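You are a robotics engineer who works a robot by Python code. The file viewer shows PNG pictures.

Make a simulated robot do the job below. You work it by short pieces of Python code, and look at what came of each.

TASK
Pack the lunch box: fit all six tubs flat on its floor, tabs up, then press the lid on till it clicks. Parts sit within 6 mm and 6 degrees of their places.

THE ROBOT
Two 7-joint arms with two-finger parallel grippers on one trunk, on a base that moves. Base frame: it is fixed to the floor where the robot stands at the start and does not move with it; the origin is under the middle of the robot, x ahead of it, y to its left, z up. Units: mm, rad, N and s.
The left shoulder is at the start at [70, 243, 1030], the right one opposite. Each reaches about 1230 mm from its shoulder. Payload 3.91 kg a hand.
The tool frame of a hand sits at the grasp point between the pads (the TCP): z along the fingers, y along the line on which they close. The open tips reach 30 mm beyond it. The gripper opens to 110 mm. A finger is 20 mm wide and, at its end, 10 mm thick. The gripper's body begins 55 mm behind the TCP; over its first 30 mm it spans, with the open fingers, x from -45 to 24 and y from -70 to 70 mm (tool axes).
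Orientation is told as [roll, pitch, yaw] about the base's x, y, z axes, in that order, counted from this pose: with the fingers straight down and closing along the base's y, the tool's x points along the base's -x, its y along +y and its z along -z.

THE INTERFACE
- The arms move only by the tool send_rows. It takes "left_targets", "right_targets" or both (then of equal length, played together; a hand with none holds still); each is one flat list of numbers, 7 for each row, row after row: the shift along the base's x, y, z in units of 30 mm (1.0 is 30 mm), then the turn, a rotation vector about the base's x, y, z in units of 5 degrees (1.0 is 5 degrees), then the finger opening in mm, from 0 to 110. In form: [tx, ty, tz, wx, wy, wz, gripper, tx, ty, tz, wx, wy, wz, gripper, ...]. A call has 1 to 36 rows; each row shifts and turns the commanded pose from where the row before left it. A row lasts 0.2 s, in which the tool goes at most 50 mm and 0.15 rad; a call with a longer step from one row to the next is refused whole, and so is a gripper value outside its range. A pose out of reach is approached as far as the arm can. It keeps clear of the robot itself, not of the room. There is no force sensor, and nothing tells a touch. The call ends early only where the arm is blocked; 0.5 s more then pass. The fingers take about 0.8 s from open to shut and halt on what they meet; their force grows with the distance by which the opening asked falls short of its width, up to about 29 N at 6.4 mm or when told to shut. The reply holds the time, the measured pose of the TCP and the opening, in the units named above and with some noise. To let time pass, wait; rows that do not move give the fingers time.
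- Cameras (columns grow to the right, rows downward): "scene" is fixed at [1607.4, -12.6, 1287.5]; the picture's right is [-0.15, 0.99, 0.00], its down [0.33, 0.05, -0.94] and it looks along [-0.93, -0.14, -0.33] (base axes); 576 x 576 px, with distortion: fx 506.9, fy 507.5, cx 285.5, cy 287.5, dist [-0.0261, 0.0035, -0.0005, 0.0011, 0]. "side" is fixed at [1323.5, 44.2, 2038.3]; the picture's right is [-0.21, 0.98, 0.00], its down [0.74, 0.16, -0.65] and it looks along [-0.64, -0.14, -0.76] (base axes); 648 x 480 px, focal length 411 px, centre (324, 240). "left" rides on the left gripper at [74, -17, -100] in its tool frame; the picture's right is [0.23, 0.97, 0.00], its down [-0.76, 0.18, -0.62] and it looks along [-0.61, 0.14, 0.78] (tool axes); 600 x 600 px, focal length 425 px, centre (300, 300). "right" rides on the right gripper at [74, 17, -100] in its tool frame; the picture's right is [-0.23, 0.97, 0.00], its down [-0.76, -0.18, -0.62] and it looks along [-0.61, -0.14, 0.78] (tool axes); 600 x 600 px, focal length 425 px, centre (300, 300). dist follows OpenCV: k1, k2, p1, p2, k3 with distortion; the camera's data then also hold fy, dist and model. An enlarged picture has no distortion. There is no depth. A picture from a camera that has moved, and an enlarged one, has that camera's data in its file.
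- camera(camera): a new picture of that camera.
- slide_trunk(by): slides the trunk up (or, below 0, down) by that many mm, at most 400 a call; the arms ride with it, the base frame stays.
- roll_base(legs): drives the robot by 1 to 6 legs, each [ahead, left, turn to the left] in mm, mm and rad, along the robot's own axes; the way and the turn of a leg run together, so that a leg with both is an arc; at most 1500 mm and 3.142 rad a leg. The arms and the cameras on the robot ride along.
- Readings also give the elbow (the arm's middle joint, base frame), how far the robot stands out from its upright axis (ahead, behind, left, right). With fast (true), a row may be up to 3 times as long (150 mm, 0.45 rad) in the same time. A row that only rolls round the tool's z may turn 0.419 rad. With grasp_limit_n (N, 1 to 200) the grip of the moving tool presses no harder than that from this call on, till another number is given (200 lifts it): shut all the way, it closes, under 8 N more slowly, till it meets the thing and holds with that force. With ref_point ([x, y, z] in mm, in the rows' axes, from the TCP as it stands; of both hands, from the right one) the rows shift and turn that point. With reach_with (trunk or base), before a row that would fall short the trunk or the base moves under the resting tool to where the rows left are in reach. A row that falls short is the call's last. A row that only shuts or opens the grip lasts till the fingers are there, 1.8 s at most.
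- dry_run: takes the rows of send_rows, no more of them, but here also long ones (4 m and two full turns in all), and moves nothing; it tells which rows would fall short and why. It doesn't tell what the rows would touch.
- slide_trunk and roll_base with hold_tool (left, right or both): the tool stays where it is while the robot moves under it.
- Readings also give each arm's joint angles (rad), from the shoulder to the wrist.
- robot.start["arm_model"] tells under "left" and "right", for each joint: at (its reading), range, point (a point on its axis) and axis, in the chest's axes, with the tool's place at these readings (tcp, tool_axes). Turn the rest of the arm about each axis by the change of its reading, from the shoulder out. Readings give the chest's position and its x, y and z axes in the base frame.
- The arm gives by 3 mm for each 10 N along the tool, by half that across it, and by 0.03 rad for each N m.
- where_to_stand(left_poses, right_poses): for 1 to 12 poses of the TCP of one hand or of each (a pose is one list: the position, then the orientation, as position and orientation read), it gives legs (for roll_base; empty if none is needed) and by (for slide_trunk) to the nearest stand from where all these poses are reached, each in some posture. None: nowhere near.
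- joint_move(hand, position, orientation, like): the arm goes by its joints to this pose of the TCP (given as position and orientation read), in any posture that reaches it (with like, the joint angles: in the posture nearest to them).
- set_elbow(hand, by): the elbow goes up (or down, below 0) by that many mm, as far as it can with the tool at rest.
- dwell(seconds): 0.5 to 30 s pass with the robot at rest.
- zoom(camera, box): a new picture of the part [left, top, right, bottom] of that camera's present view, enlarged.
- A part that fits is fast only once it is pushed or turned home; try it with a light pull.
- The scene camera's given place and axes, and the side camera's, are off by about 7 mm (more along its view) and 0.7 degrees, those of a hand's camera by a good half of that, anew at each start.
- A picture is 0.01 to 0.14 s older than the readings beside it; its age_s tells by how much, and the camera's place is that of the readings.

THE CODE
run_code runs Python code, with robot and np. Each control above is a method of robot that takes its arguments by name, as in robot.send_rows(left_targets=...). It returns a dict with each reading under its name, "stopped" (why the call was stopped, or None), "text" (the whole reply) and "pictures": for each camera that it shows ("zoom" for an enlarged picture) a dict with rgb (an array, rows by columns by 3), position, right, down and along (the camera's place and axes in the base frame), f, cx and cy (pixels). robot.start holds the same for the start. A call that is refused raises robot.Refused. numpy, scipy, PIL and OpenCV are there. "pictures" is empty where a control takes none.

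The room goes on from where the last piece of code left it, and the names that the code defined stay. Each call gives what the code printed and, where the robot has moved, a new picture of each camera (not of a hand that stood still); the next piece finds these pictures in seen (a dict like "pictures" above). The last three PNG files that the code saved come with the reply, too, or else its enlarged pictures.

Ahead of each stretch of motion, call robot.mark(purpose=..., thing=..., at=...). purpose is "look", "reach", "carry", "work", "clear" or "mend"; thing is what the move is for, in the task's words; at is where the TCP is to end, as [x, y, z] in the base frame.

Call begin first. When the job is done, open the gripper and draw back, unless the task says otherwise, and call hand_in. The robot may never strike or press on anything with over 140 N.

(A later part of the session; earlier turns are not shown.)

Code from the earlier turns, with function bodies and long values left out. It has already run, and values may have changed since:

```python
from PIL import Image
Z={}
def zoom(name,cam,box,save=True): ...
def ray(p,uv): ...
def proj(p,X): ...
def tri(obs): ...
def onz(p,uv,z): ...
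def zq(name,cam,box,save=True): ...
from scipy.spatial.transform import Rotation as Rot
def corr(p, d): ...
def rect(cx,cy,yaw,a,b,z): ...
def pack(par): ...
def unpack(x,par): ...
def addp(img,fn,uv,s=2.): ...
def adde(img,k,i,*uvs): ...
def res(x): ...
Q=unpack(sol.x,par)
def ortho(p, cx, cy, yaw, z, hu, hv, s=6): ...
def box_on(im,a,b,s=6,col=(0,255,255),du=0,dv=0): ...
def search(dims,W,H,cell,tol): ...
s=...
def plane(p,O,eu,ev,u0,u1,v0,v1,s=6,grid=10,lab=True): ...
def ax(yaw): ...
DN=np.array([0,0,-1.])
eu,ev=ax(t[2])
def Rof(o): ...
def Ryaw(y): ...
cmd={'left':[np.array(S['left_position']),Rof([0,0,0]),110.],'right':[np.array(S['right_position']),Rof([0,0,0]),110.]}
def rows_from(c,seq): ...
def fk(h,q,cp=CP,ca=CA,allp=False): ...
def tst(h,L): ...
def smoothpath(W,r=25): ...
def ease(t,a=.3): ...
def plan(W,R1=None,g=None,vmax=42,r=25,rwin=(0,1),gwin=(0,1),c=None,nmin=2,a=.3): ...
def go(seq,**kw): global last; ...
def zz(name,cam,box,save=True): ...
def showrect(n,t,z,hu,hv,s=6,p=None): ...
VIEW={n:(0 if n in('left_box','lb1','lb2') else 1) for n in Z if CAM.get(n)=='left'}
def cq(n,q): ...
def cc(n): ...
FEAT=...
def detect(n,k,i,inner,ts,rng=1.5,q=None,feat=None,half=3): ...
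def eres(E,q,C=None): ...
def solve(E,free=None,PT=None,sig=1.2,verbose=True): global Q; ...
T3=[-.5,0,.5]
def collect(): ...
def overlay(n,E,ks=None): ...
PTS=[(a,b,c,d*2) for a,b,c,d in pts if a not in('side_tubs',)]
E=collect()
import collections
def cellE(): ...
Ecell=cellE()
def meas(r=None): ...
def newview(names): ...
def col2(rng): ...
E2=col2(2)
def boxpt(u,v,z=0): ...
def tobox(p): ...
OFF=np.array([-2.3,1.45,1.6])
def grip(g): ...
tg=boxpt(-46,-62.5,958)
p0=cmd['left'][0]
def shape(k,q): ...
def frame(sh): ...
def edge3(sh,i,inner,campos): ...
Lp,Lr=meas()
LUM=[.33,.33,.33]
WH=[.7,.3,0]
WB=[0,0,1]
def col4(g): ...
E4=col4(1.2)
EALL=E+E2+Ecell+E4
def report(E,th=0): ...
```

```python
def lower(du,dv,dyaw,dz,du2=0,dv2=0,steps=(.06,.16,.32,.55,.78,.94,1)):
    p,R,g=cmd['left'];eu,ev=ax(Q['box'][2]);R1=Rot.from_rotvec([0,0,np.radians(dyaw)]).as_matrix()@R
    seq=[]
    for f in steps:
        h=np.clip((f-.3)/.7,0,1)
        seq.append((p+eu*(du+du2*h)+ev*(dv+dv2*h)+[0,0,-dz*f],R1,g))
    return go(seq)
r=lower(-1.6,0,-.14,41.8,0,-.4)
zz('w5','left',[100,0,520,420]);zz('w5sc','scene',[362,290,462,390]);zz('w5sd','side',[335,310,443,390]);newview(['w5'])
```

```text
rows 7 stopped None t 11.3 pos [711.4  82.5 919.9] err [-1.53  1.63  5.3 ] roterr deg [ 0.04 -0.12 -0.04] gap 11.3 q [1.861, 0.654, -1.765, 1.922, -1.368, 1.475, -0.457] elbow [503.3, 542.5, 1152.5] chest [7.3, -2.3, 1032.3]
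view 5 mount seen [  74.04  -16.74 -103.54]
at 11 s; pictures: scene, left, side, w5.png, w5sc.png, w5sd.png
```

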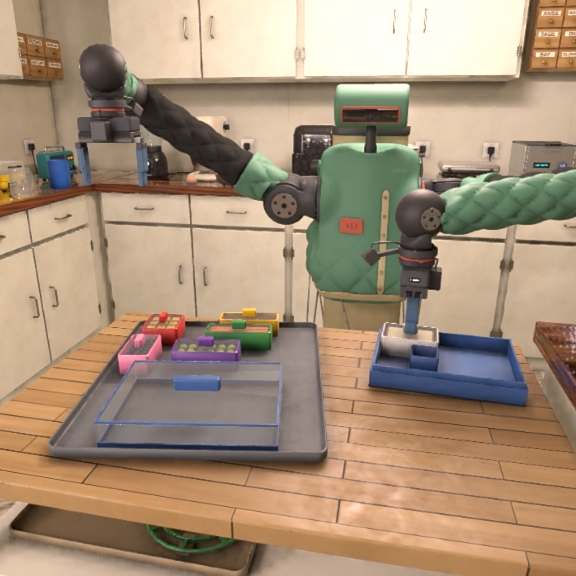

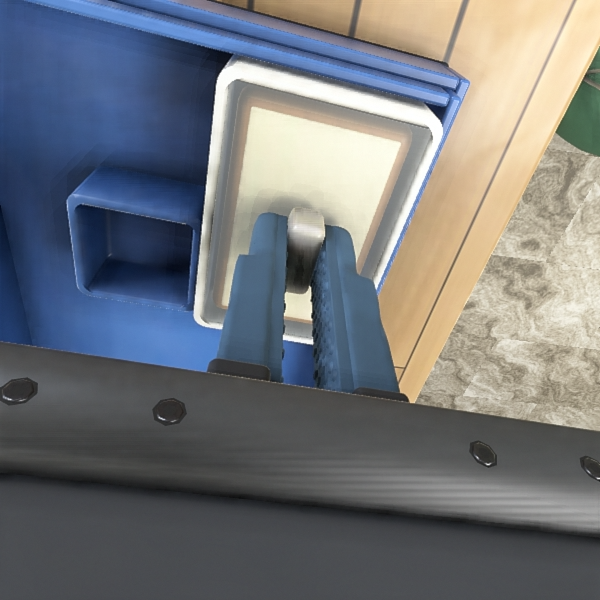

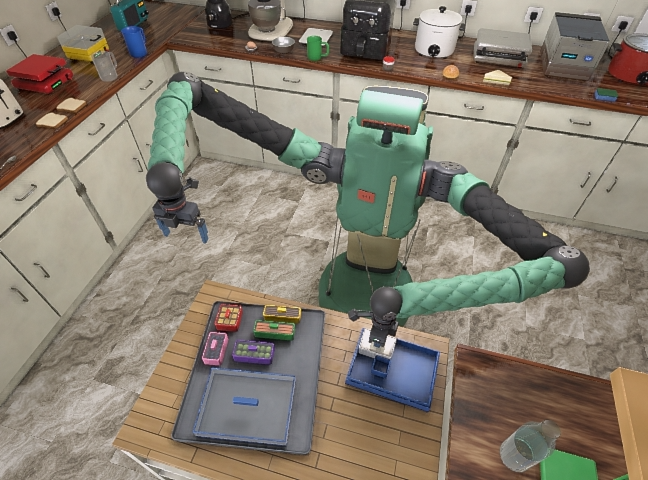

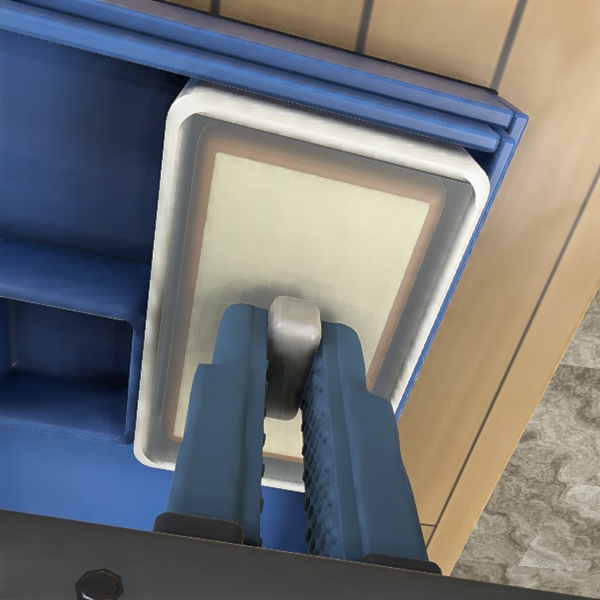

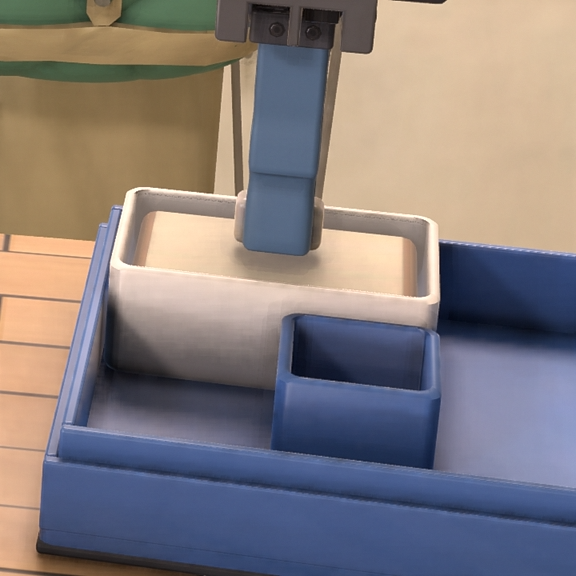

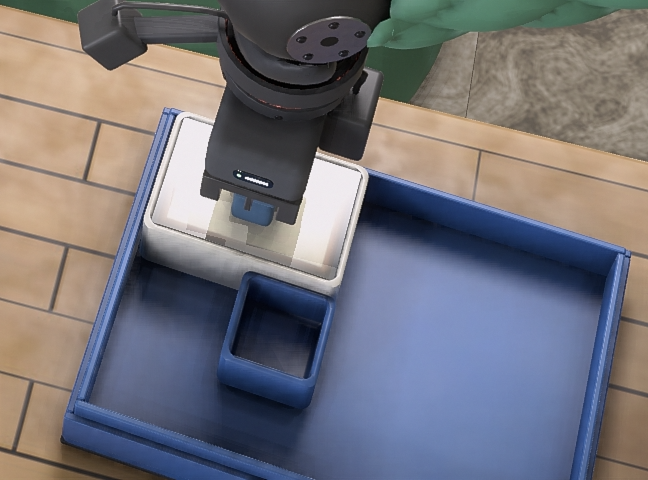

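```python
print(last['pictures']['left']['position'],Z['w5']['position'],seen['left']['position'])
Lp,Lr=meas()
Q['white@5']=np.array([Lp[0]+1,Lp[1],Q['box'][2],Lp[2]-30.5,0,0])
def col5(g):
    k='white@5'
    E=detect('w5',k,0,False,[-.8,-.55,-.3,-.1],g,feat=WH)+detect('w5',k,2,False,[-.8,-.4,0,.4,.8],g,feat=WH)+detect('w5',k,1,False,[-.05,.05,.72],g,feat=WH,half=1.5)+detect('w5',k,3,True,[-.6,-.3,0,.3,.6],g)
    E+=detect('w5sc',k,0,False,[-.7,-.5,.5,.7],g,feat=WB)+detect('w5sc',k,3,False,T3,g,feat=WH)+detect('w5sc',k,2,True,[-.8,.8],g)
    E+=detect('w5sd',k,3,False,T3,g,feat=WH)+detect('w5sd',k,0,False,[-.75,.8],g,feat=WH)
    return E
def col5b(g):
    E=detect('w5','box',3,True,[-.9,0,.1,.3],g,feat=LUM)+detect('w5','box',0,False,[-.8,-.7,-.6,-.5],g)
    E+=detect('w5','cell',1,False,[-.6,-.3,0,.3],g)+detect('w5','cell',3,True,[-.6,-.3,0,.3],g)+detect('w5','cell',0,True,T3,g)
    return E
E5=col5(3);solve(E5,free=['white@5','v5'],PT=[],sig=.6);E5=col5(1.2)+col5b(1.5);solve(E5,free=['white@5','v5'],PT=[],sig=.6)
report(E5);print('tub in box',tobox(Q['white@5']),'tcp',tobox(Lp))
Image.fromarray(np.hstack([overlay('w5',E5)[:576],overlay('w5sc',E5)])).save('a.png')
s=shape('white@5',Q);C,eu,ev,ez=frame(s)
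Image.fromarray(plane(cc('w5sc'),np.array([C[0],C[1],0])+eu*35.3,DN,ev,-900,-835,-65,65,6)).save('b.png')
```

```text
Traceback (most recent call last):
  File "code26", line 2, in <module>
    print(last['pictures']['left']['position'],Z['w5']['position'],seen['left']['position'])
          ~~~~~~~~~~~~~~~~^^^^^^^^
KeyError: 'left'
at 11 s; pictures: none, as the robot has not moved
```

```python
print(Z['w5']['position'],seen['left']['position'])
Lp,Lr=meas()
Q['white@5']=np.array([Lp[0]+1,Lp[1],Q['box'][2],Lp[2]-30.5,0,0])
def col5(g):
    k='white@5'
    E=detect('w5',k,0,False,[-.8,-.55,-.3,-.1],g,feat=WH)+detect('w5',k,2,False,[-.8,-.4,0,.4,.8],g,feat=WH)+detect('w5',k,1,False,[-.05,.05,.72],g,feat=WH,half=1.5)+detect('w5',k,3,True,[-.6,-.3,0,.3,.6],g)
    E+=detect('w5sc',k,0,False,[-.7,-.5,.5,.7],g,feat=WB)+detect('w5sc',k,3,False,T3,g,feat=WH)+detect('w5sc',k,2,True,[-.8,.8],g)
    E+=detect('w5sd',k,3,False,T3,g,feat=WH)+detect('w5sd',k,0,False,[-.75,.8],g,feat=WH)
    return E
def col5b(g):
    E=detect('w5','box',3,True,[-.9,0,.1,.3],g,feat=LUM)+detect('w5','box',0,False,[-.8,-.7,-.6,-.5],g)
    E+=detect('w5','cell',1,False,[-.6,-.3,0,.3],g)+detect('w5','cell',3,True,[-.6,-.3,0,.3],g)+detect('w5','cell',0,True,T3,g)
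    return E
E5=col5(3);solve(E5,free=['white@5','v5'],PT=[],sig=.6);E5=col5(1.2)+col5b(1.5);solve(E5,free=['white@5','v5'],PT=[],sig=.6)
report(E5);print('tub in box',tobox(Q['white@5']),'tcp',tobox(Lp))
Image.fromarray(np.hstack([overlay('w5',E5)[:576],overlay('w5sc',E5)])).save('a.png')
s=shape('white@5',Q);C,eu,ev,ez=frame(s)
Image.fromarray(plane(cc('w5sc'),np.array([C[0],C[1],0])+eu*35.3,DN,ev,-900,-835,-65,65,6)).save('b.png')
```

```text
[ 718.8    6.9 1023.4] [ 718.8    6.9 1023.4]
white@5 [711.4   81.92  -6.92 889.5   -0.02  -0.23]
v5 [ 0.02 -0.01 -0.02 -0.37 -1.06  0.6 ]
edge rms px 1.4368861795547268
white@5 [712.3   81.73  -6.95 889.75   0.05  -0.2 ]
v5 [ 0.01 -0.07  0.02 -1.1  -1.39  0.63]
edge rms px 1.2338907066373799
('w5', 'white@5', 0, False) [-0.5, -0.5, -0.5, -0.5]
('w5', 'white@5', 2, False) [-0.4, -0.3, -0.0, -0.0, 0.1]
('w5', 'white@5', 1, False) [-1.1]
('w5', 'white@5', 3, True) [0.0, -0.0, -0.1, -0.1, -0.2]
('w5sc', 'white@5', 0, False) [0.3, 0.3, 0.1, 0.1]
('w5sc', 'white@5', 3, False) [-0.1, -0.2, -0.3]
('w5sc', 'white@5', 2, True) [0.6, 0.3]
('w5sd', 'white@5', 3, False) [-0.3, -0.3, -0.4]
('w5sd', 'white@5', 0, False) [0.3, 3.7]
('w5', 'box', 3, True) [-4.1, 0.8, 0.7]
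('w5', 'box', 0, False) [1.5, 1.5, 1.5, 1.6]
('w5', 'cell', 1, False) [-4.5]
('w5', 'cell', 3, True) [0.3, 0.3, 0.3, 0.4]
('w5', 'cell', 0, True) [0.8, 0.8, 0.6]
tub in box [-45.52 -63.83] tcp [-46.5  -63.17]
at 11 s; pictures: a.png, b.png
```

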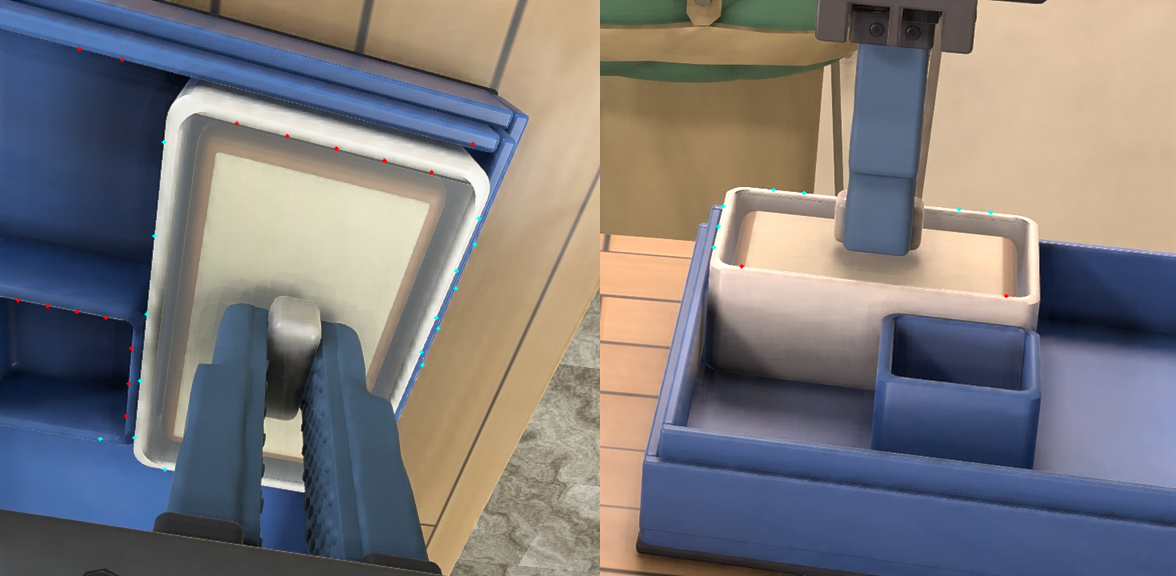

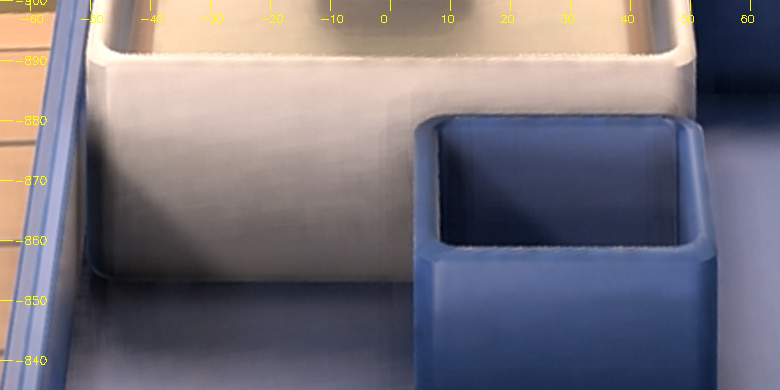

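```python
ZTOP=889.8
Q['white@f']=Q['white@5'].copy()
def release(up=0,g=28):
    p,R,_=cmd['left'];seq=[]
    if up: seq.append((p+[0,0,up],R,0))
    seq.append((p+[0,0,up],R,g));return go(seq)
def reach(k,yaw,z=915.4,g=28,zt=968,xy=None,rwin=(.15,.85)):
    p0=cmd['left'][0];xy=Q[k][:2] if xy is None else xy;tg=np.array([xy[0],xy[1],z])
    robot.mark(purpose='reach',thing=k+' tub' if k!='lid' else 'lid',at=[float(x) for x in tg])
    t=tg-OFF
    return go(plan([[p0[0],p0[1],zt],[t[0],t[1],zt],t],Ryaw(yaw),g,r=[25,25],vmax=38,rwin=rwin,gwin=(.2,.7)))
robot.mark(purpose='clear',thing='white tub',at=[float(x) for x in meas()[0]+[0,0,45]])
release(3.8)
r=reach('green',97.1)
zz('g3','left',[130,0,500,370]);zz('g3sc','scene',[196,285,292,381]);zz('g3sd','side',[335,310,443,390]);newview(['g3'])
```

```text
rows 2 stopped None t 12.2 pos [711.6  81.  921.2] err [-1.33  0.13  2.8 ] roterr deg [ 0.1  -0.13 -0.04] gap 28.1 q [1.861, 0.653, -1.765, 1.922, -1.368, 1.477, -0.456] elbow [504.0, 543.0, 1153.0] chest [7.7, -3.1, 1031.6]
rows 16 stopped None t 15.6 pos [ 727.4 -243.6  914.8] err [-3.63  1.79  1.  ] roterr deg [0.22 0.09 0.02] gap 28.1 q [1.836, 0.068, -1.742, 1.499, -1.3, 1.44, -0.056] elbow [594.0, 240.8, 1166.8] chest [9.6, -5.4, 1029.9]
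view 6 mount seen [  73.52  -18.08 -100.61]
at 16 s; pictures: scene, left, side, g3.png, g3sc.png, g3sd.png
```

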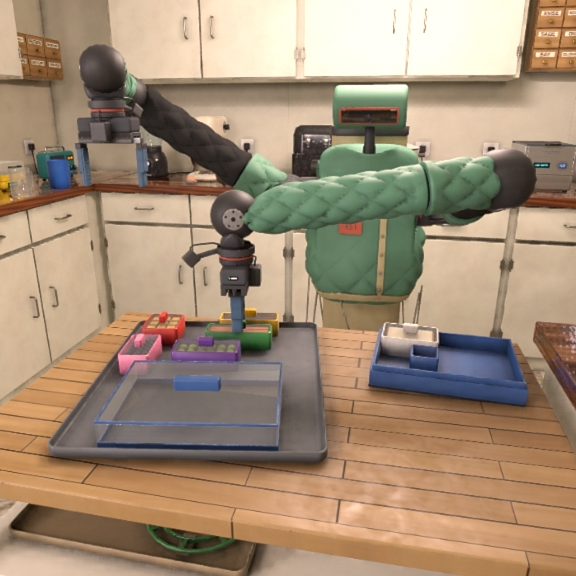

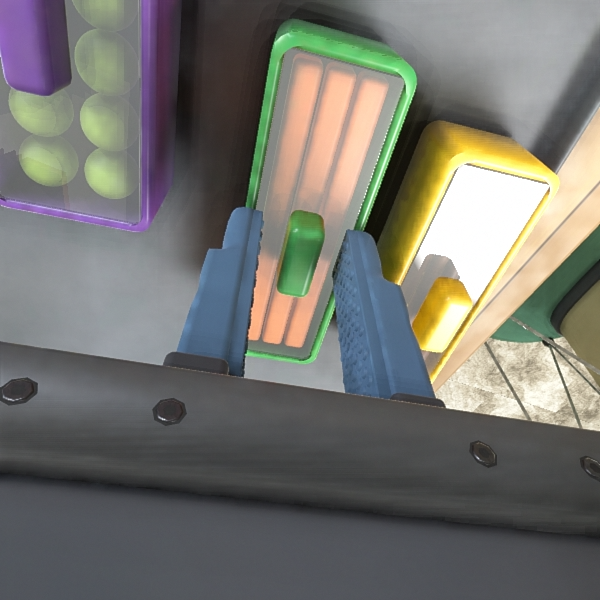

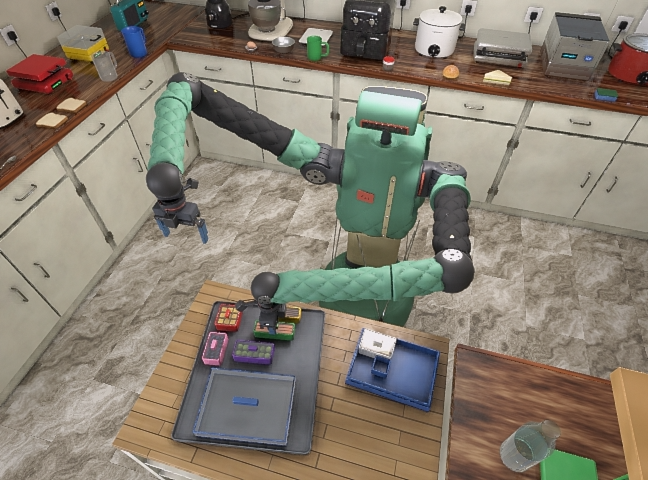

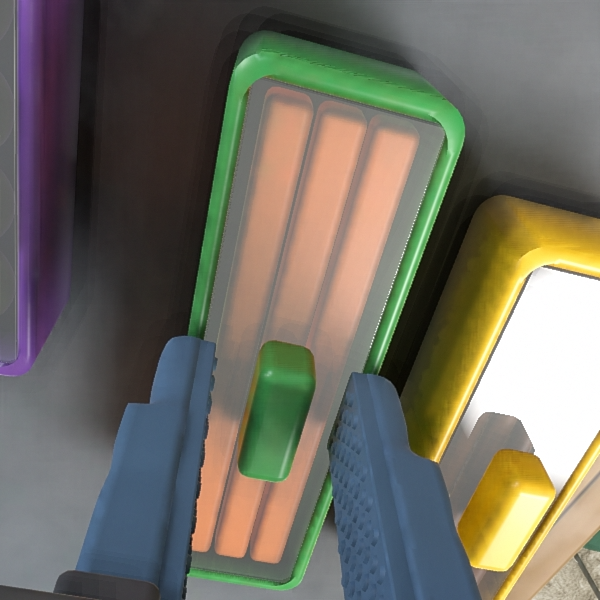

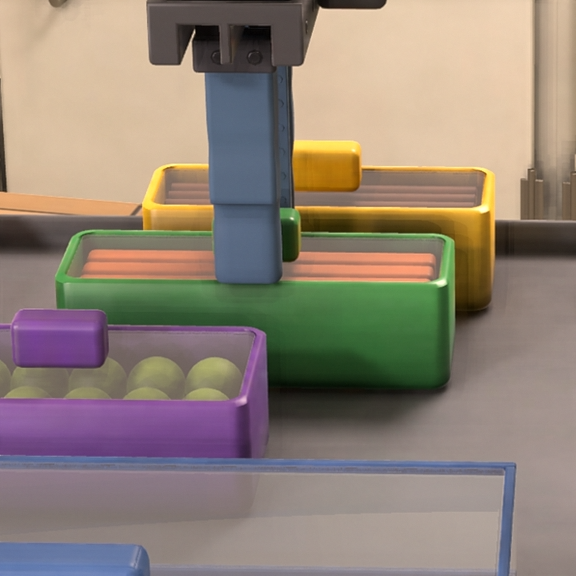

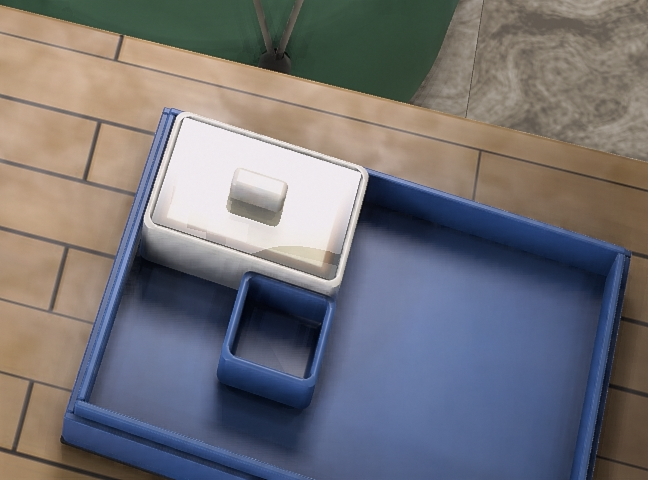

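```python
def obbs(objs,hand):
    B=[]
    for k in objs:
        s=shape(k,Q);C,eu,ev,ez=frame(s);R=np.stack([eu,ev,ez],1);a,b=s[3],s[4];n=k.split('@')[0]
        if n=='box':
            for sg in(-1,1):
                B.append((k,C+eu*sg*(a/2-1.8)-ez*20,R,np.array([1.8,b/2,20])));B.append((k,C+ev*sg*(b/2-1.8)-ez*20,R,np.array([a/2,1.8,20])))
        elif n=='lid': B.append(('tab',C+ez*9,R,np.array([9,36,10])))
        else:
            B.append((k,C-ez*19,R,np.array([a/2,b/2,19])))
            if n!='cell': B.append(('tab',C+ez*7.5,R,np.array([14.5,6.5,8]) if a>b else np.array([6.5,14.5,8])))
    p,R,g=hand
    for sg in(-1,1):
        B.append(('f',p+R@[0,sg*(g/2+5),15],R,np.array([11.5,7,16.5])));B.append(('f',p+R@[0,sg*(g/2+8),-25],R,np.array([12,10,31])))
    B.append(('f',p+R@[0,0,-85],R,np.array([24,66,31])));B.append(('f',p+R@[-35,0,-85],R,np.array([14,22,26])));B.append(('f',p+R@[0,0,-170],R,np.array([45,45,55])))
    return B
def hidden(X,cam,B,own):
    for k,C,R,h in B:
        if k==own: continue
        o=R.T@(cam-C);d=R.T@(X-cam);hh=h+.5
        with np.errstate(divide='ignore',invalid='ignore'):
            t1=(-hh-o)/d;t2=(hh-o)/d
        lo=np.minimum(t1,t2).max();hi=np.maximum(t1,t2).min()
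        if lo<hi and lo<.995 and hi>0: return True
    return False
FEAT.update({'white':[.5,.3,.2],'pink':[1,-.6,.2]})
def auto(n,ks,objs,g,hand=None,step=9):
    hand=hand or (*meas(),last['left_finger_gap']);B=obbs(objs,hand);cam=cc(n)['position'];out=[]
    for k in ks:
        s=shape(k,Q);C,eu,ev,ez=frame(s);nm=k.split('@')[0]
        for i,(nn,h) in enumerate([(-eu,s[3]/2),(ev,s[4]/2),(eu,s[3]/2),(-ev,s[4]/2)]):
            dd=(cam-C)@nn-h
            for inner in ([True] if dd>-1 else[False]):
                if nm=='box' and not inner and -dd/((cam-C)@ez)<.55: inner=True
                O,e,m,l=edge3(s,i,inner,cam);mx=l-9
                ts=[t/l for t in np.linspace(-mx,mx,max(3,int(2*mx/step)+1)) if not any(hidden(O+(t+a)*e+m*b,cam,B,k) for a,b in((-3,0),(3,0),(0,g*.7)))]
                out+=detect(n,k,i,inner,ts,g,feat=LUM if(nm=='box' and inner) else None,half=2.5)
    return out
def prune(E,th=1.2):
    r=eres(E,Q);return [e for e,x in zip(E,r) if abs(x)<th]
def summ(E):
    D=collections.defaultdict(list)
    for e,x in zip(E,eres(E,Q)):D[e[:4]].append(float(x))
    print('; '.join('%s %s %d%s n%d %.1f'%(k[0],k[1],k[2],'i' if k[3] else 'o',len(v),np.median(v)) for k,v in D.items()))
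zz('g3f','left',[0,0,600,600],False);VIEW['g3f']=VIEW['g3'];zz('g3sb','scene',[362,290,462,390],False)
TR=['red','pink','purple','yellow','green']
E6=auto('g3',['green','yellow','purple'],TR,1.5)+auto('g3f',['yellow','purple'],TR,1.5);solve(E6,free=['v6'],PT=[],sig=.6);summ(E6);E6=prune(E6,1.5)
Ew=auto('g3sb',['white@f'],['box','cell','white@f'],1.2)+auto('g3sd',['white@f'],['box','cell','white@f'],1.2);solve(Ew,free=['white@f'],PT=[],sig=.6);summ(Ew);print(tobox(Q['white@f']))
EALL=prune(EALL+E5,2)+E6
solve(EALL,PT=PTS,sig=.6,free=[k for k in Q if k not in('v3','white@f')])
Image.fromarray(np.hstack([overlay('g3',E6)[:576],overlay('g3sb',Ew)])).save('a.png')
```

```text
v6 [-0.02  0.02 -0.06 -0.21 -1.05  0.  ]
edge rms px 1.0046488771432547
g3 green 0o n7 0.5; g3 green 1o n1 -1.3; g3 green 2o n5 0.6; g3 green 3i n3 0.0; g3 yellow 0o n4 -0.0; g3 yellow 2i n4 0.3; g3 yellow 3i n1 0.4; g3 purple 0i n7 0.3; g3f yellow 0o n9 -0.1; g3f yellow 2i n4 0.4; g3f yellow 3i n3 0.3; g3f purple 0i n7 -0.2; g3f purple 1o n5 -0.2
white@f [712.13  81.89  -6.91 889.84  -0.08  -0.25]
edge rms px 0.1319751962041912
g3sb white@f 0o n6 0.0; g3sb white@f 1o n6 -0.0; g3sb white@f 2i n10 -0.0; g3sb white@f 3o n6 0.1; g3sd white@f 0o n10 -0.0; g3sd white@f 1o n6 0.2; g3sd white@f 2i n10 0.0; g3sd white@f 3o n6 -0.1
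[-45.7 -63.7]
c_scene [ 0.52  0.08 -0.09 -8.8   9.03  3.54]
c_right [-0.19  0.1  -0.13 -0.41  1.84  1.43]
c_left [-0.14  0.12  0.14 -0.68 -2.89 -4.27]
c_side [ 0.39  0.13 -0.46 -2.37 -0.87 -2.02]
box [764.63 139.88  -6.84 172.24 241.2  879.52]
lid [ 971.24 -248.77    7.13  179.26  246.81  888.81]
zt [883.63 898.14]
red [ 718.26 -401.02    7.07   76.26   70.31]
yellow [ 667.47 -236.39    7.12   40.19  118.2 ]
green [ 728.8  -243.84    7.18   42.39  126.19]
pink [ 829.16 -402.37    7.14   90.27   54.36]
purple [ 814.36 -283.49    7.15   54.47  118.15]
white [ 798.21 -154.57    7.1    70.57  102.36]
v0 [ 0.01  0.    0.   -0.07 -0.02 -0.12]
v1 [-0.    0.02  0.04 -0.18  0.28  0.22]
w [3.41]
boxw [4.29]
cell [ 15.33 -35.98  49.43  47.84 881.98]
v2 [-0.01  0.03 -0.    0.66  0.67 -0.18]
v4 [-0.02 -0.01 -0.    0.28  0.08 -0.2 ]
white@4 [713.26  81.61  -6.6  926.88  -0.16  -0.5 ]
v5 [ 0.02 -0.04  0.02 -0.65 -0.81  0.34]
white@5 [712.02  81.68  -6.97 889.79   0.    -0.18]
v6 [-0.    0.01 -0.05 -0.07 -0.44 -0.1 ]
edge rms px 0.2174635867986377
at 16 s; pictures: a.png
```

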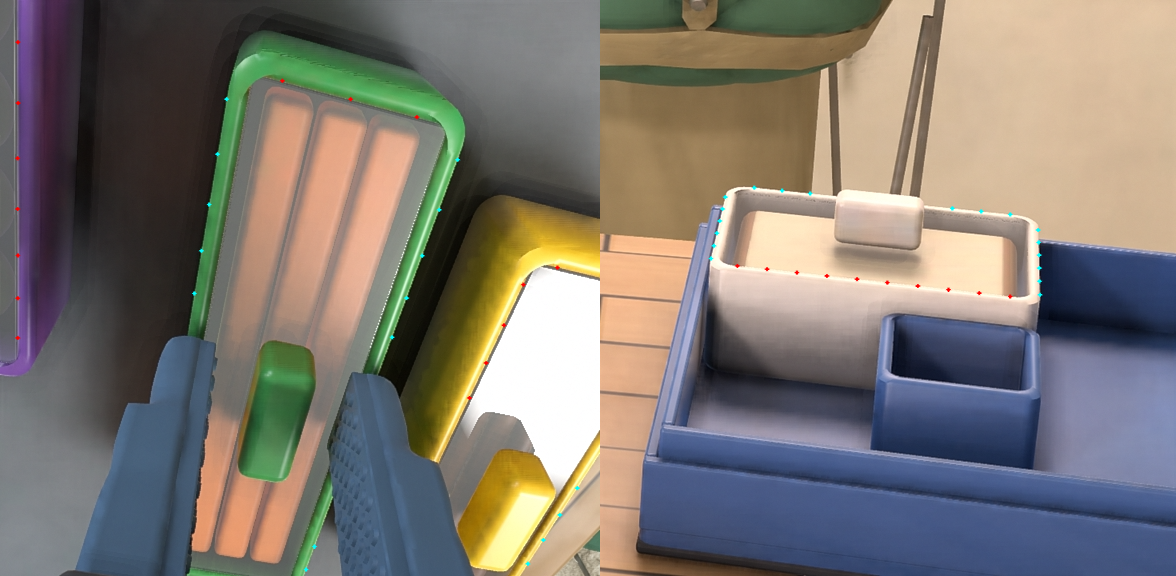

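```python
EALL=[e for e in EALL if e[:4]!=('w5','box',0,False)]
solve(EALL,PT=PTS,sig=.6,free=[k for k in Q if k not in('v3','white@f')],verbose=False);print(Q['box'],Q['boxw'],Q['cell'],Q['c_left'])
OFFB=np.array([-2.3,.5,2.9])
def carry(k,u,v,yaw,zh=963.5,zt=989,rwin=(.2,.85),via=None):
    p0=cmd['left'][0];tg=boxpt(u,v,zh)
    robot.mark(purpose='carry',thing=k+' tub' if k!='lid' else 'lid',at=[float(x) for x in boxpt(u,v,921.5)])
    t=tg-OFFB
    return go(plan([[p0[0],p0[1],zt],[t[0],t[1],zt],t],Ryaw(yaw),r=[22,18],vmax=36,rwin=rwin))
def look(tag,scbox=None,sdbox=None):
    zz(tag+'f','left',[0,0,600,600],False);zz(tag,'left',[110,0,510,400]);zz(tag+'sc','scene',scbox or[366,285,532,420]);zz(tag+'sd','side',sdbox or[335,315,450,415])
    return newview([tag,tag+'f'])
grip(0)
r=carry('green',-60.2,51.9,90+Q['box'][2])
vv=look('g4',[420,290,532,402])
```

```text
[764.88 139.81  -6.79 171.57 239.97 879.68] [3.7] [ 15.06 -35.94  49.47  47.84 881.98] [-0.14  0.13  0.13 -0.71 -2.89 -4.3 ]
rows 1 stopped None t 16.2 pos [ 729.6 -243.5  915. ] err [-1.43  1.89  1.2 ] roterr deg [ 0.23 -0.03  0.02] gap 11.6 q [1.836, 0.066, -1.742, 1.496, -1.3, 1.442, -0.058] elbow [594.0, 240.8, 1166.8] chest [9.5, -5.2, 1029.9]
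rows 21 stopped None t 20.7 pos [711.6 199.9 962.9] err [-1.94  1.94  2.3 ] roterr deg [ 0.34 -0.04  0.39] gap 11.6 q [1.906, 0.848, -1.74, 1.948, -1.346, 1.567, -0.604] elbow [438.2, 625.2, 1151.2] chest [8.2, -1.0, 1030.6]
view 7 mount seen [  72.87  -18.71 -100.14]
at 21 s; pictures: scene, left, side, g4.png, g4sc.png, g4sd.png
```

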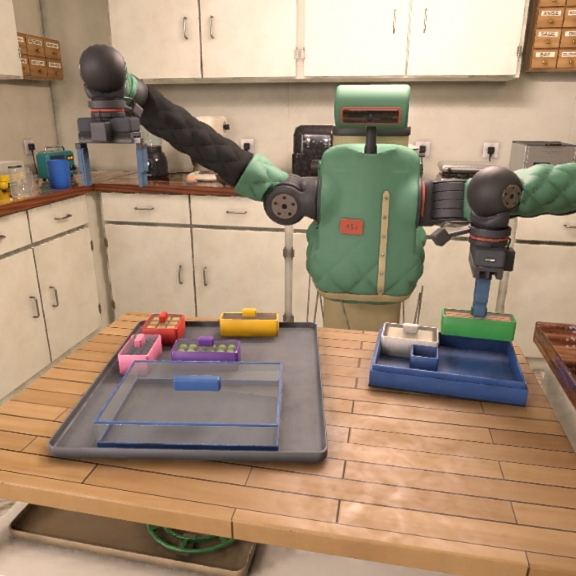

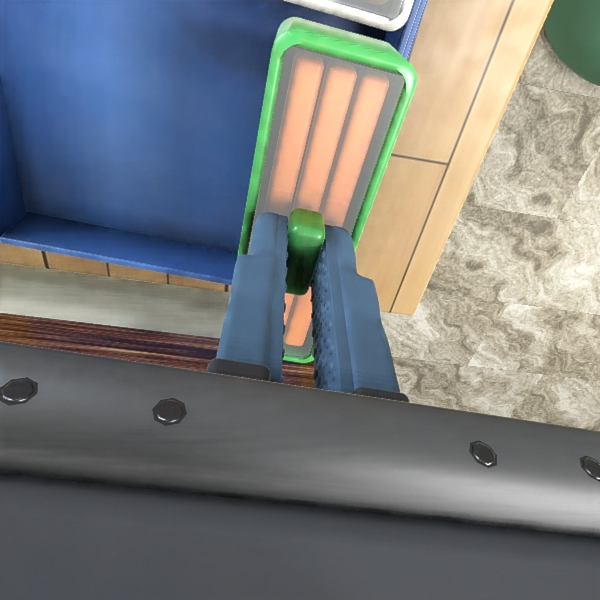

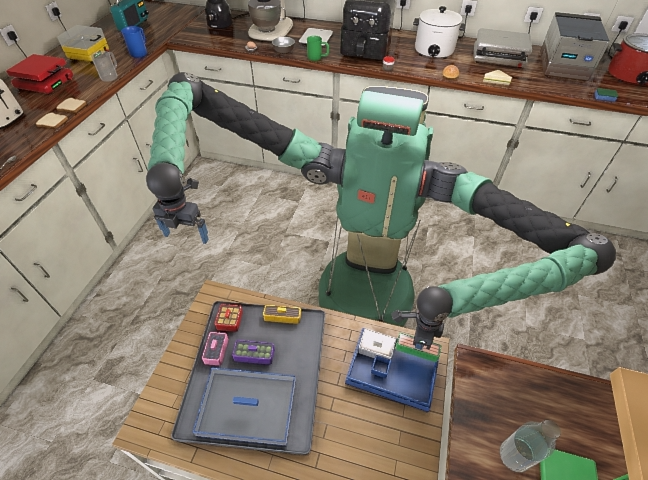

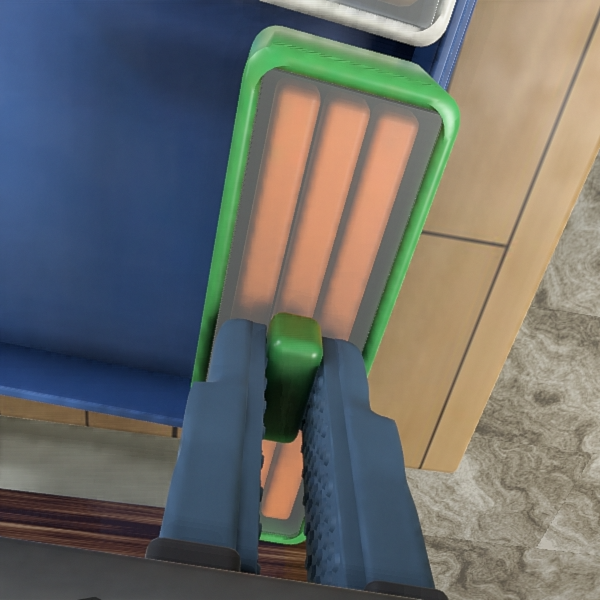

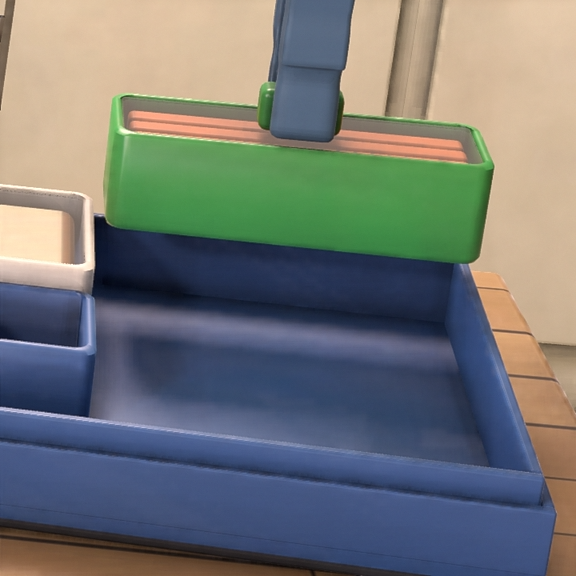

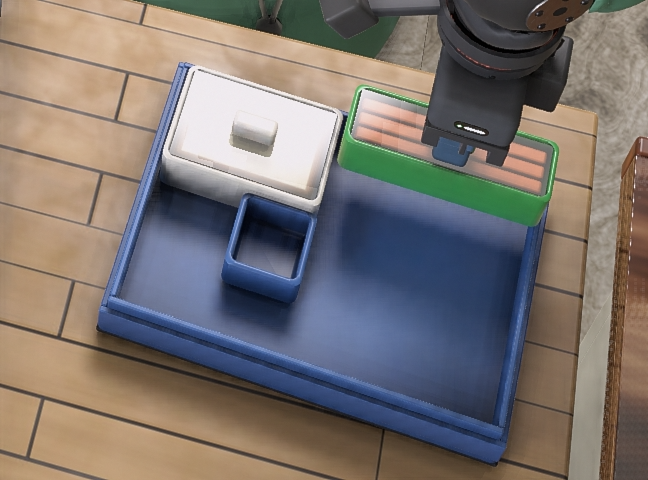

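```python
PLACED=['white@f']
def held(tag,k,vv,yaw,name=None,dz=32,refit=True):
    Lp,Lr=meas();name=name or k+'@'+tag
    Q[name]=np.array([Lp[0],Lp[1],yaw,Lp[2]-dz,0,0]);objs=['box','cell']+PLACED+[name]
    for g in(3,1.5,.9):
        Eh=auto(tag,[name],objs,g)+auto(tag+'sc',[name],objs,g)+auto(tag+'sd',[name],objs,g)
        Eb=auto(tag+'f',['box','cell']+PLACED,objs,max(g*.7,1.2))+auto(tag,['cell']+PLACED,objs,max(g*.7,1.2))
        solve(Eh+Eb,free=[name,vv],PT=[],sig=.6,verbose=False)
    Ek=prune(Eh+Eb,2);solve(Ek,free=[name,vv],PT=[],sig=.6);summ(Ek);print('dropped',len(Eh+Eb)-len(Ek))
    s=shape(name,Q);C,eu,ev,ez=frame(s);Bt=C-38*ez
    print('top uv',tobox(C),'bottom uv',tobox(Bt),'tcp uv',tobox(Lp),'z top',C[2],'yaw rel box',s[2]-Q['box'][2])
    Image.fromarray(np.hstack([overlay(tag,Ek),overlay(tag+'f',Ek)])).save('a.png')
    return Ek
def ext(k):
    s=shape(k,Q);c=np.array([tobox(p) for p in rect(*s[:6])]);return np.r_[c.min(0),c.max(0)]
def state():
    b=Q['box'];print('inner half',b[3]/2-Q['boxw'][0],b[4]/2-Q['boxw'][0],'cell',ext('cell'))
    for k in PLACED:print(k,ext(k),'z',round(Q[k][3],1),'yaw',round(Q[k][2]-b[2],2))
E7=held('g4','green',vv,Q['box'][2]);state();print(ext('green@g4'))
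```

```text
green@g4 [712.74 199.43  -6.45 931.54   0.03   0.43]
v7 [-0.05  0.02 -0.03  1.41  0.12 -0.88]
edge rms px 0.2294508589862723
g4 green@g4 0o n5 0.1; g4 green@g4 2o n7 0.0; g4 green@g4 3i n3 0.2; g4sc green@g4 0o n9 0.0; g4sc green@g4 1o n3 -0.4; g4sc green@g4 2i n13 0.1; g4sc green@g4 3i n3 -0.1; g4sd green@g4 0o n6 0.0; g4sd green@g4 1o n3 0.5; g4sd green@g4 2i n6 0.1; g4sd green@g4 3i n3 -0.5; g4f box 1o n12 -0.1; g4f white@f 1o n3 -0.3; g4 white@f 1o n3 -0.1
dropped 0
top uv [-58.82  53.04] bottom uv [-59.1   53.06] tcp uv [-60.01  53.37] z top 931.5388342288286 yaw rel box 0.3425865833371535
inner half 82.08479774979236 116.28870121997767 cell [ -9.67 -59.86  39.79 -12.02]
white@f [ -80.93 -115.01  -10.12  -12.49] z 889.8 yaw -0.11
[-80.39 -10.18 -37.24 116.26]
at 21 s; pictures: a.png
```

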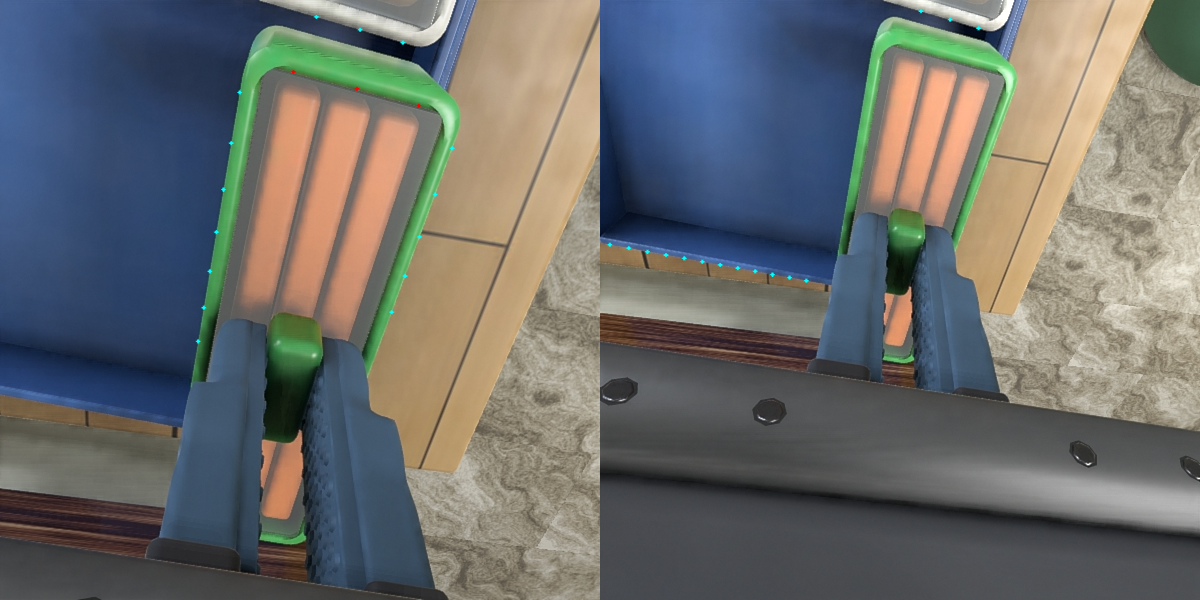

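```python
r=lower(-.4,-1.15,-.34,42.2,-.6,0)
vv=look('g5',[420,290,532,402])
E8=held('g5','green',vv,Q['box'][2],name='green@f');print(ext('green@f'))
```

```text
rows 7 stopped None t 22.7 pos [710.5 198.8 920.1] err [-1.91  1.86  1.7 ] roterr deg [-0.07 -0.11  0.15] gap 11.6 q [1.859, 0.853, -1.765, 1.967, -1.395, 1.515, -0.602] elbow [440.3, 627.4, 1136.2] chest [6.4, -1.0, 1031.0]
view 8 mount seen [  73.44  -17.54 -101.79]
green@f [711.21 198.21  -6.87 889.91  -0.38   0.42]
v8 [-0.06 -0.01 -0.09  0.1   0.17 -0.38]
edge rms px 0.26271809293220294
g5 green@f 0o n5 0.3; g5 green@f 2o n6 0.2; g5 green@f 3i n3 0.1; g5sc green@f 0o n9 -0.1; g5sc green@f 1o n3 -0.4; g5sc green@f 2i n13 0.0; g5sc green@f 3i n3 -0.1; g5sd green@f 0o n6 0.0; g5sd green@f 1o n3 0.5; g5sd green@f 2i n6 0.1; g5sd green@f 3i n3 -0.4; g5f box 1o n9 -0.3; g5f white@f 0o n1 0.1; g5 white@f 0o n1 0.0
dropped 0
top uv [-60.19  51.65] bottom uv [-60.47  51.39] tcp uv [-60.97  52.15] z top 889.9139987493106 yaw rel box -0.07463433729556979
[-81.47 -11.48 -38.91 114.77]
at 23 s; pictures: scene, left, side, g5sc.png, g5sd.png, a.png
```

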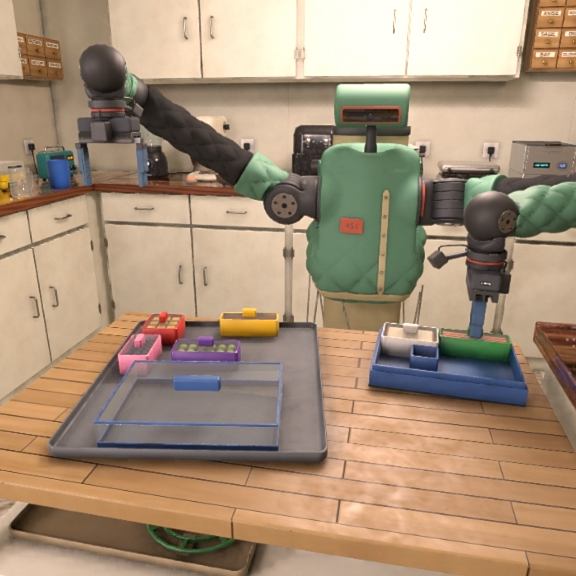

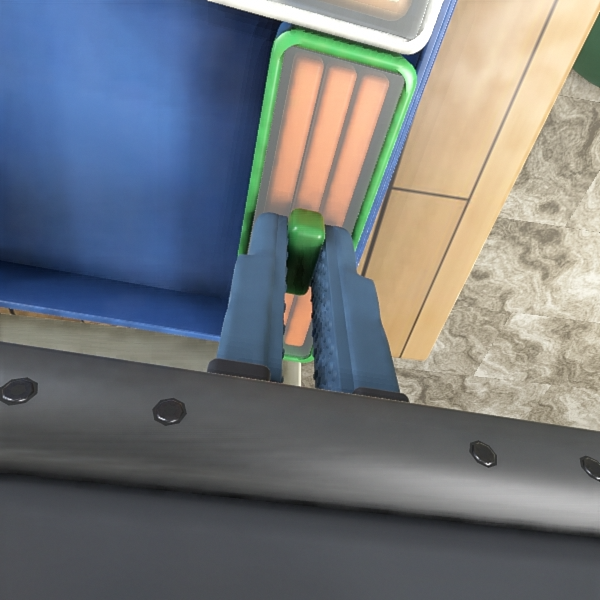

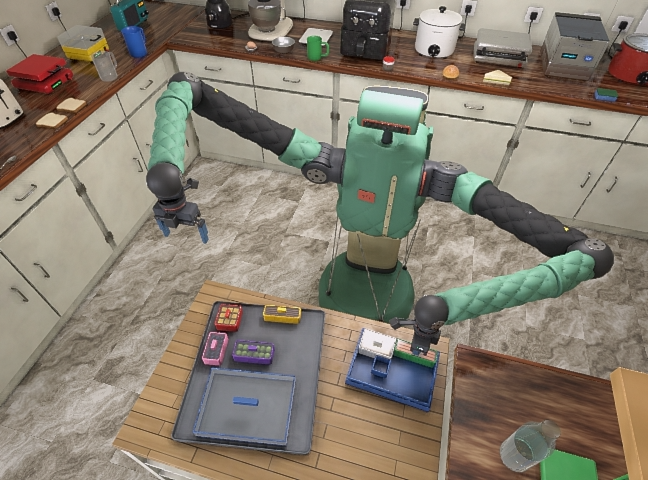

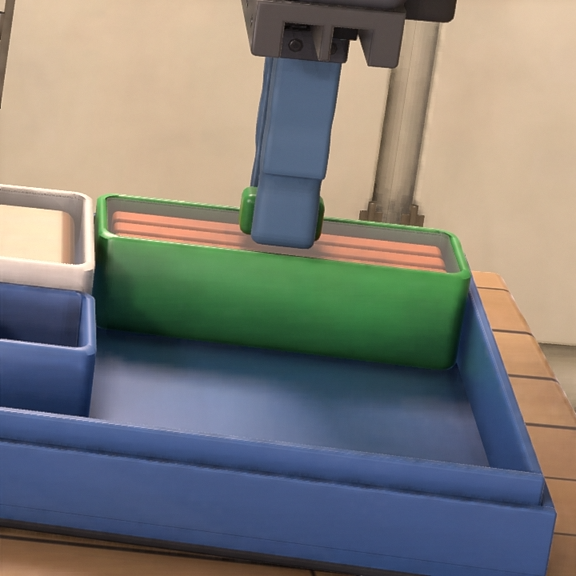

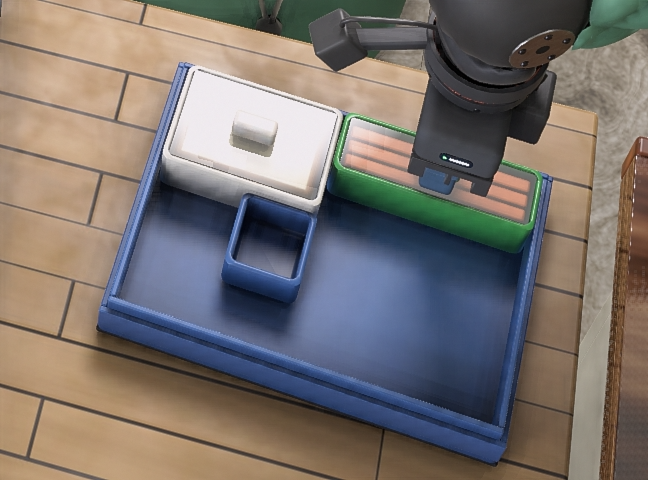

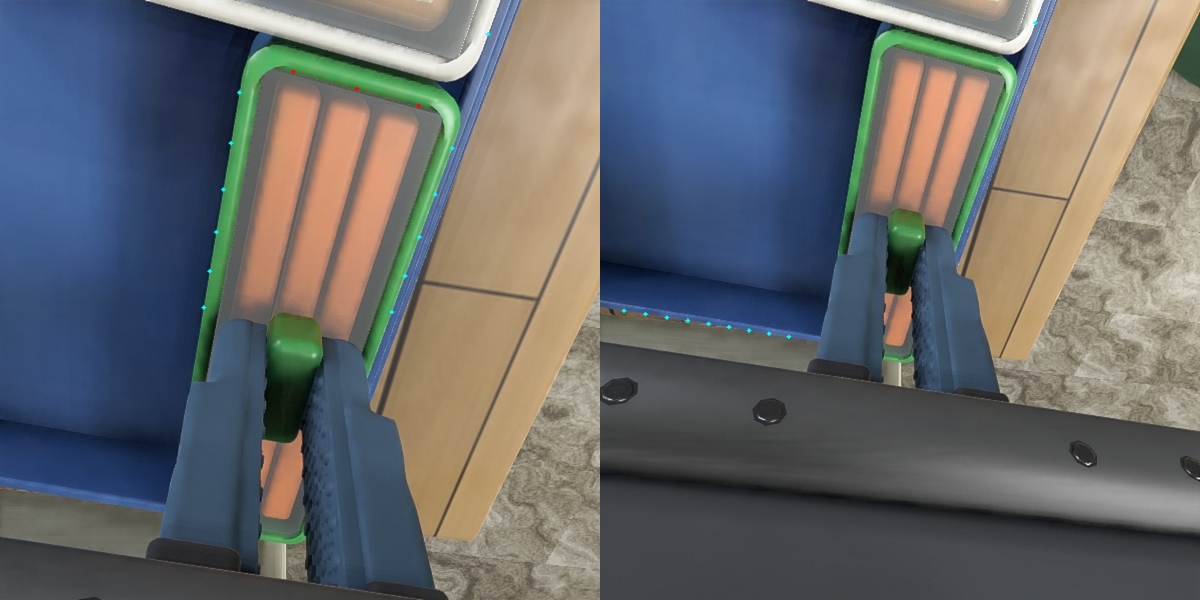

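```python
print(Z['g4f']['position'],Z['g4']['position'],Z['g5f']['position'],Z['g5']['position'],seen['left']['position'],robot.camera(camera='left')['pictures']['left']['position'])
PLACED.append('green@f')
robot.mark(purpose='clear',thing='green tub',at=[float(x) for x in meas()[0]+[0,0,45]])
release(0)
OFF=np.array([-2.3,1.8,1.2])
r=reach('yellow',97.1,xy=Q['yellow'][:2]+[-.6,0])
zz('y3','left',[130,0,500,370]);newview(['y3'])
zz('y3sc','scene',[366,285,532,420],False);zz('y3sd','side',[335,315,450,415],False)
objs=['box','cell']+PLACED
Eg=auto('y3sc',['green@f'],objs,1.2)+auto('y3sd',['green@f'],objs,1.2);solve(Eg,free=['green@f'],PT=[],sig=.6);state()
```

```text
[ 722.   124.8 1062.6] [ 722.   124.8 1062.6] [ 718.8  123.9 1022. ] [ 718.8  123.9 1022. ] [ 718.8  123.9 1022. ] [ 718.8  123.9 1022. ]
rows 1 stopped None t 23.2 pos [710.5 198.8 919.8] err [-1.91  1.86  1.4 ] roterr deg [-0.01 -0.06  0.15] gap 28.5 q [1.859, 0.853, -1.765, 1.967, -1.395, 1.517, -0.6] elbow [440.3, 627.4, 1136.2] chest [6.6, -1.0, 1030.9]
rows 20 stopped None t 27.5 pos [ 668.4 -235.9  916.7] err [-0.83  2.31  2.5 ] roterr deg [ 0.11  0.07 -0.21] gap 28.5 q [1.857, 0.101, -1.733, 1.653, -1.304, 1.417, 0.059] elbow [590.1, 259.6, 1178.6] chest [8.9, -5.0, 1030.9]
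view 9 mount seen [  74.04  -16.62 -101.06]
green@f [711.21 197.92  -6.83 889.63  -0.08   0.43]
edge rms px 0.24063822274606073
inner half 82.08479774979236 116.28870121997767 cell [ -9.67 -59.86  39.79 -12.02]
white@f [ -80.93 -115.01  -10.12  -12.49] z 889.8 yaw -0.11
green@f [-81.4  -11.75 -38.92 114.47] z 889.6 yaw -0.04
at 28 s; pictures: scene, left, side, y3.png
```

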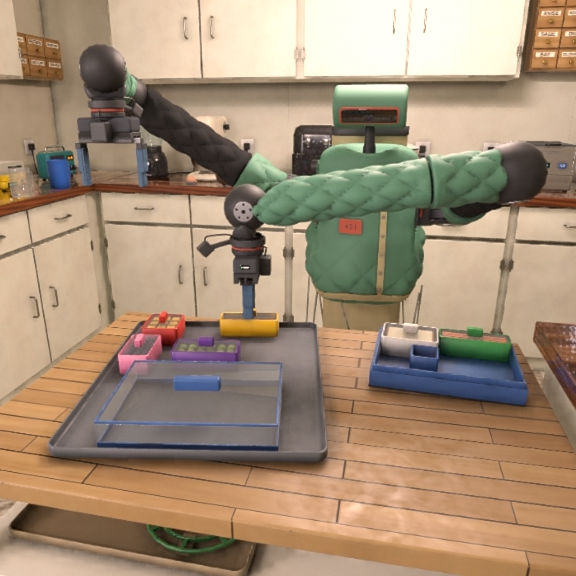

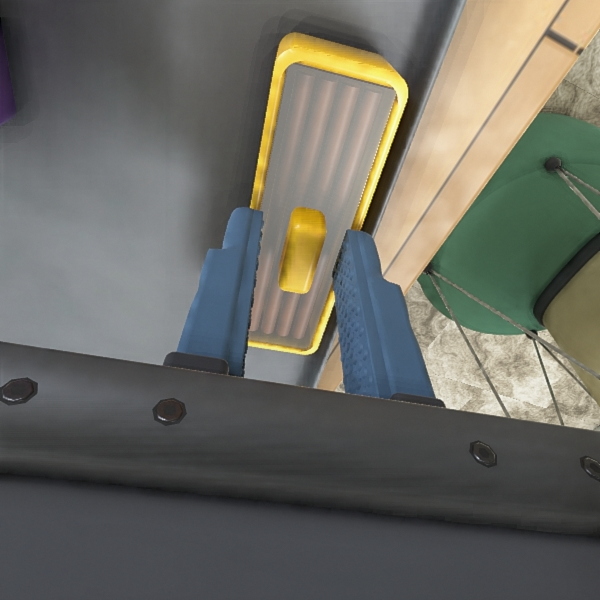

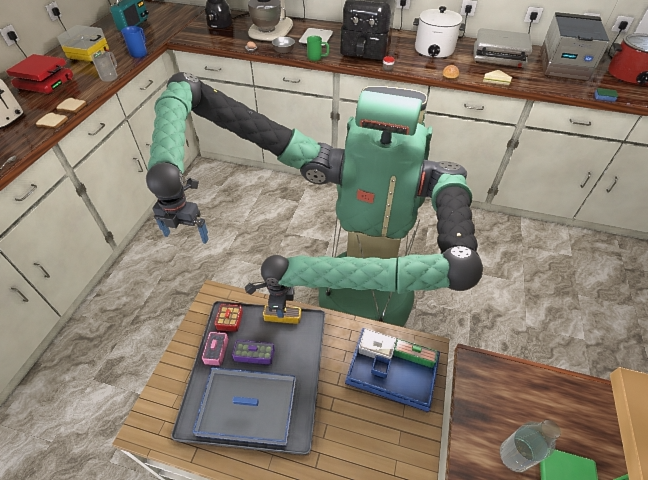

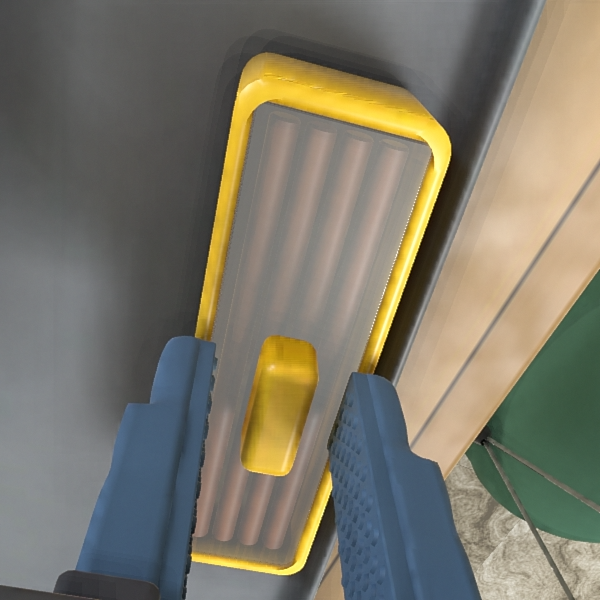

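```python
grip(0)
OFFB=np.array([-2.0,1.6,2.3])
r=carry('yellow',60.6,0.2,90+Q['box'][2]-.2,zh=958.5)
```

```text
rows 1 stopped None t 28.1 pos [ 668.5 -235.9  917.2] err [-0.73  2.31  3.  ] roterr deg [ 0.15  0.19 -0.21] gap 11.4 q [1.857, 0.101, -1.731, 1.651, -1.302, 1.417, 0.059] elbow [591.9, 259.3, 1178.2] chest [8.9, -4.9, 1031.0]
rows 20 stopped None t 32.4 pos [826.7 132.9 958.4] err [-0.37  1.66  2.2 ] roterr deg [-0.14  0.25  0.41] gap 11.3 q [1.85, 0.632, -1.73, 1.639, -1.349, 1.56, -0.698] elbow [514.6, 531.5, 1148.9] chest [8.6, -2.1, 1029.2]
at 32 s; pictures: scene, left, side
```

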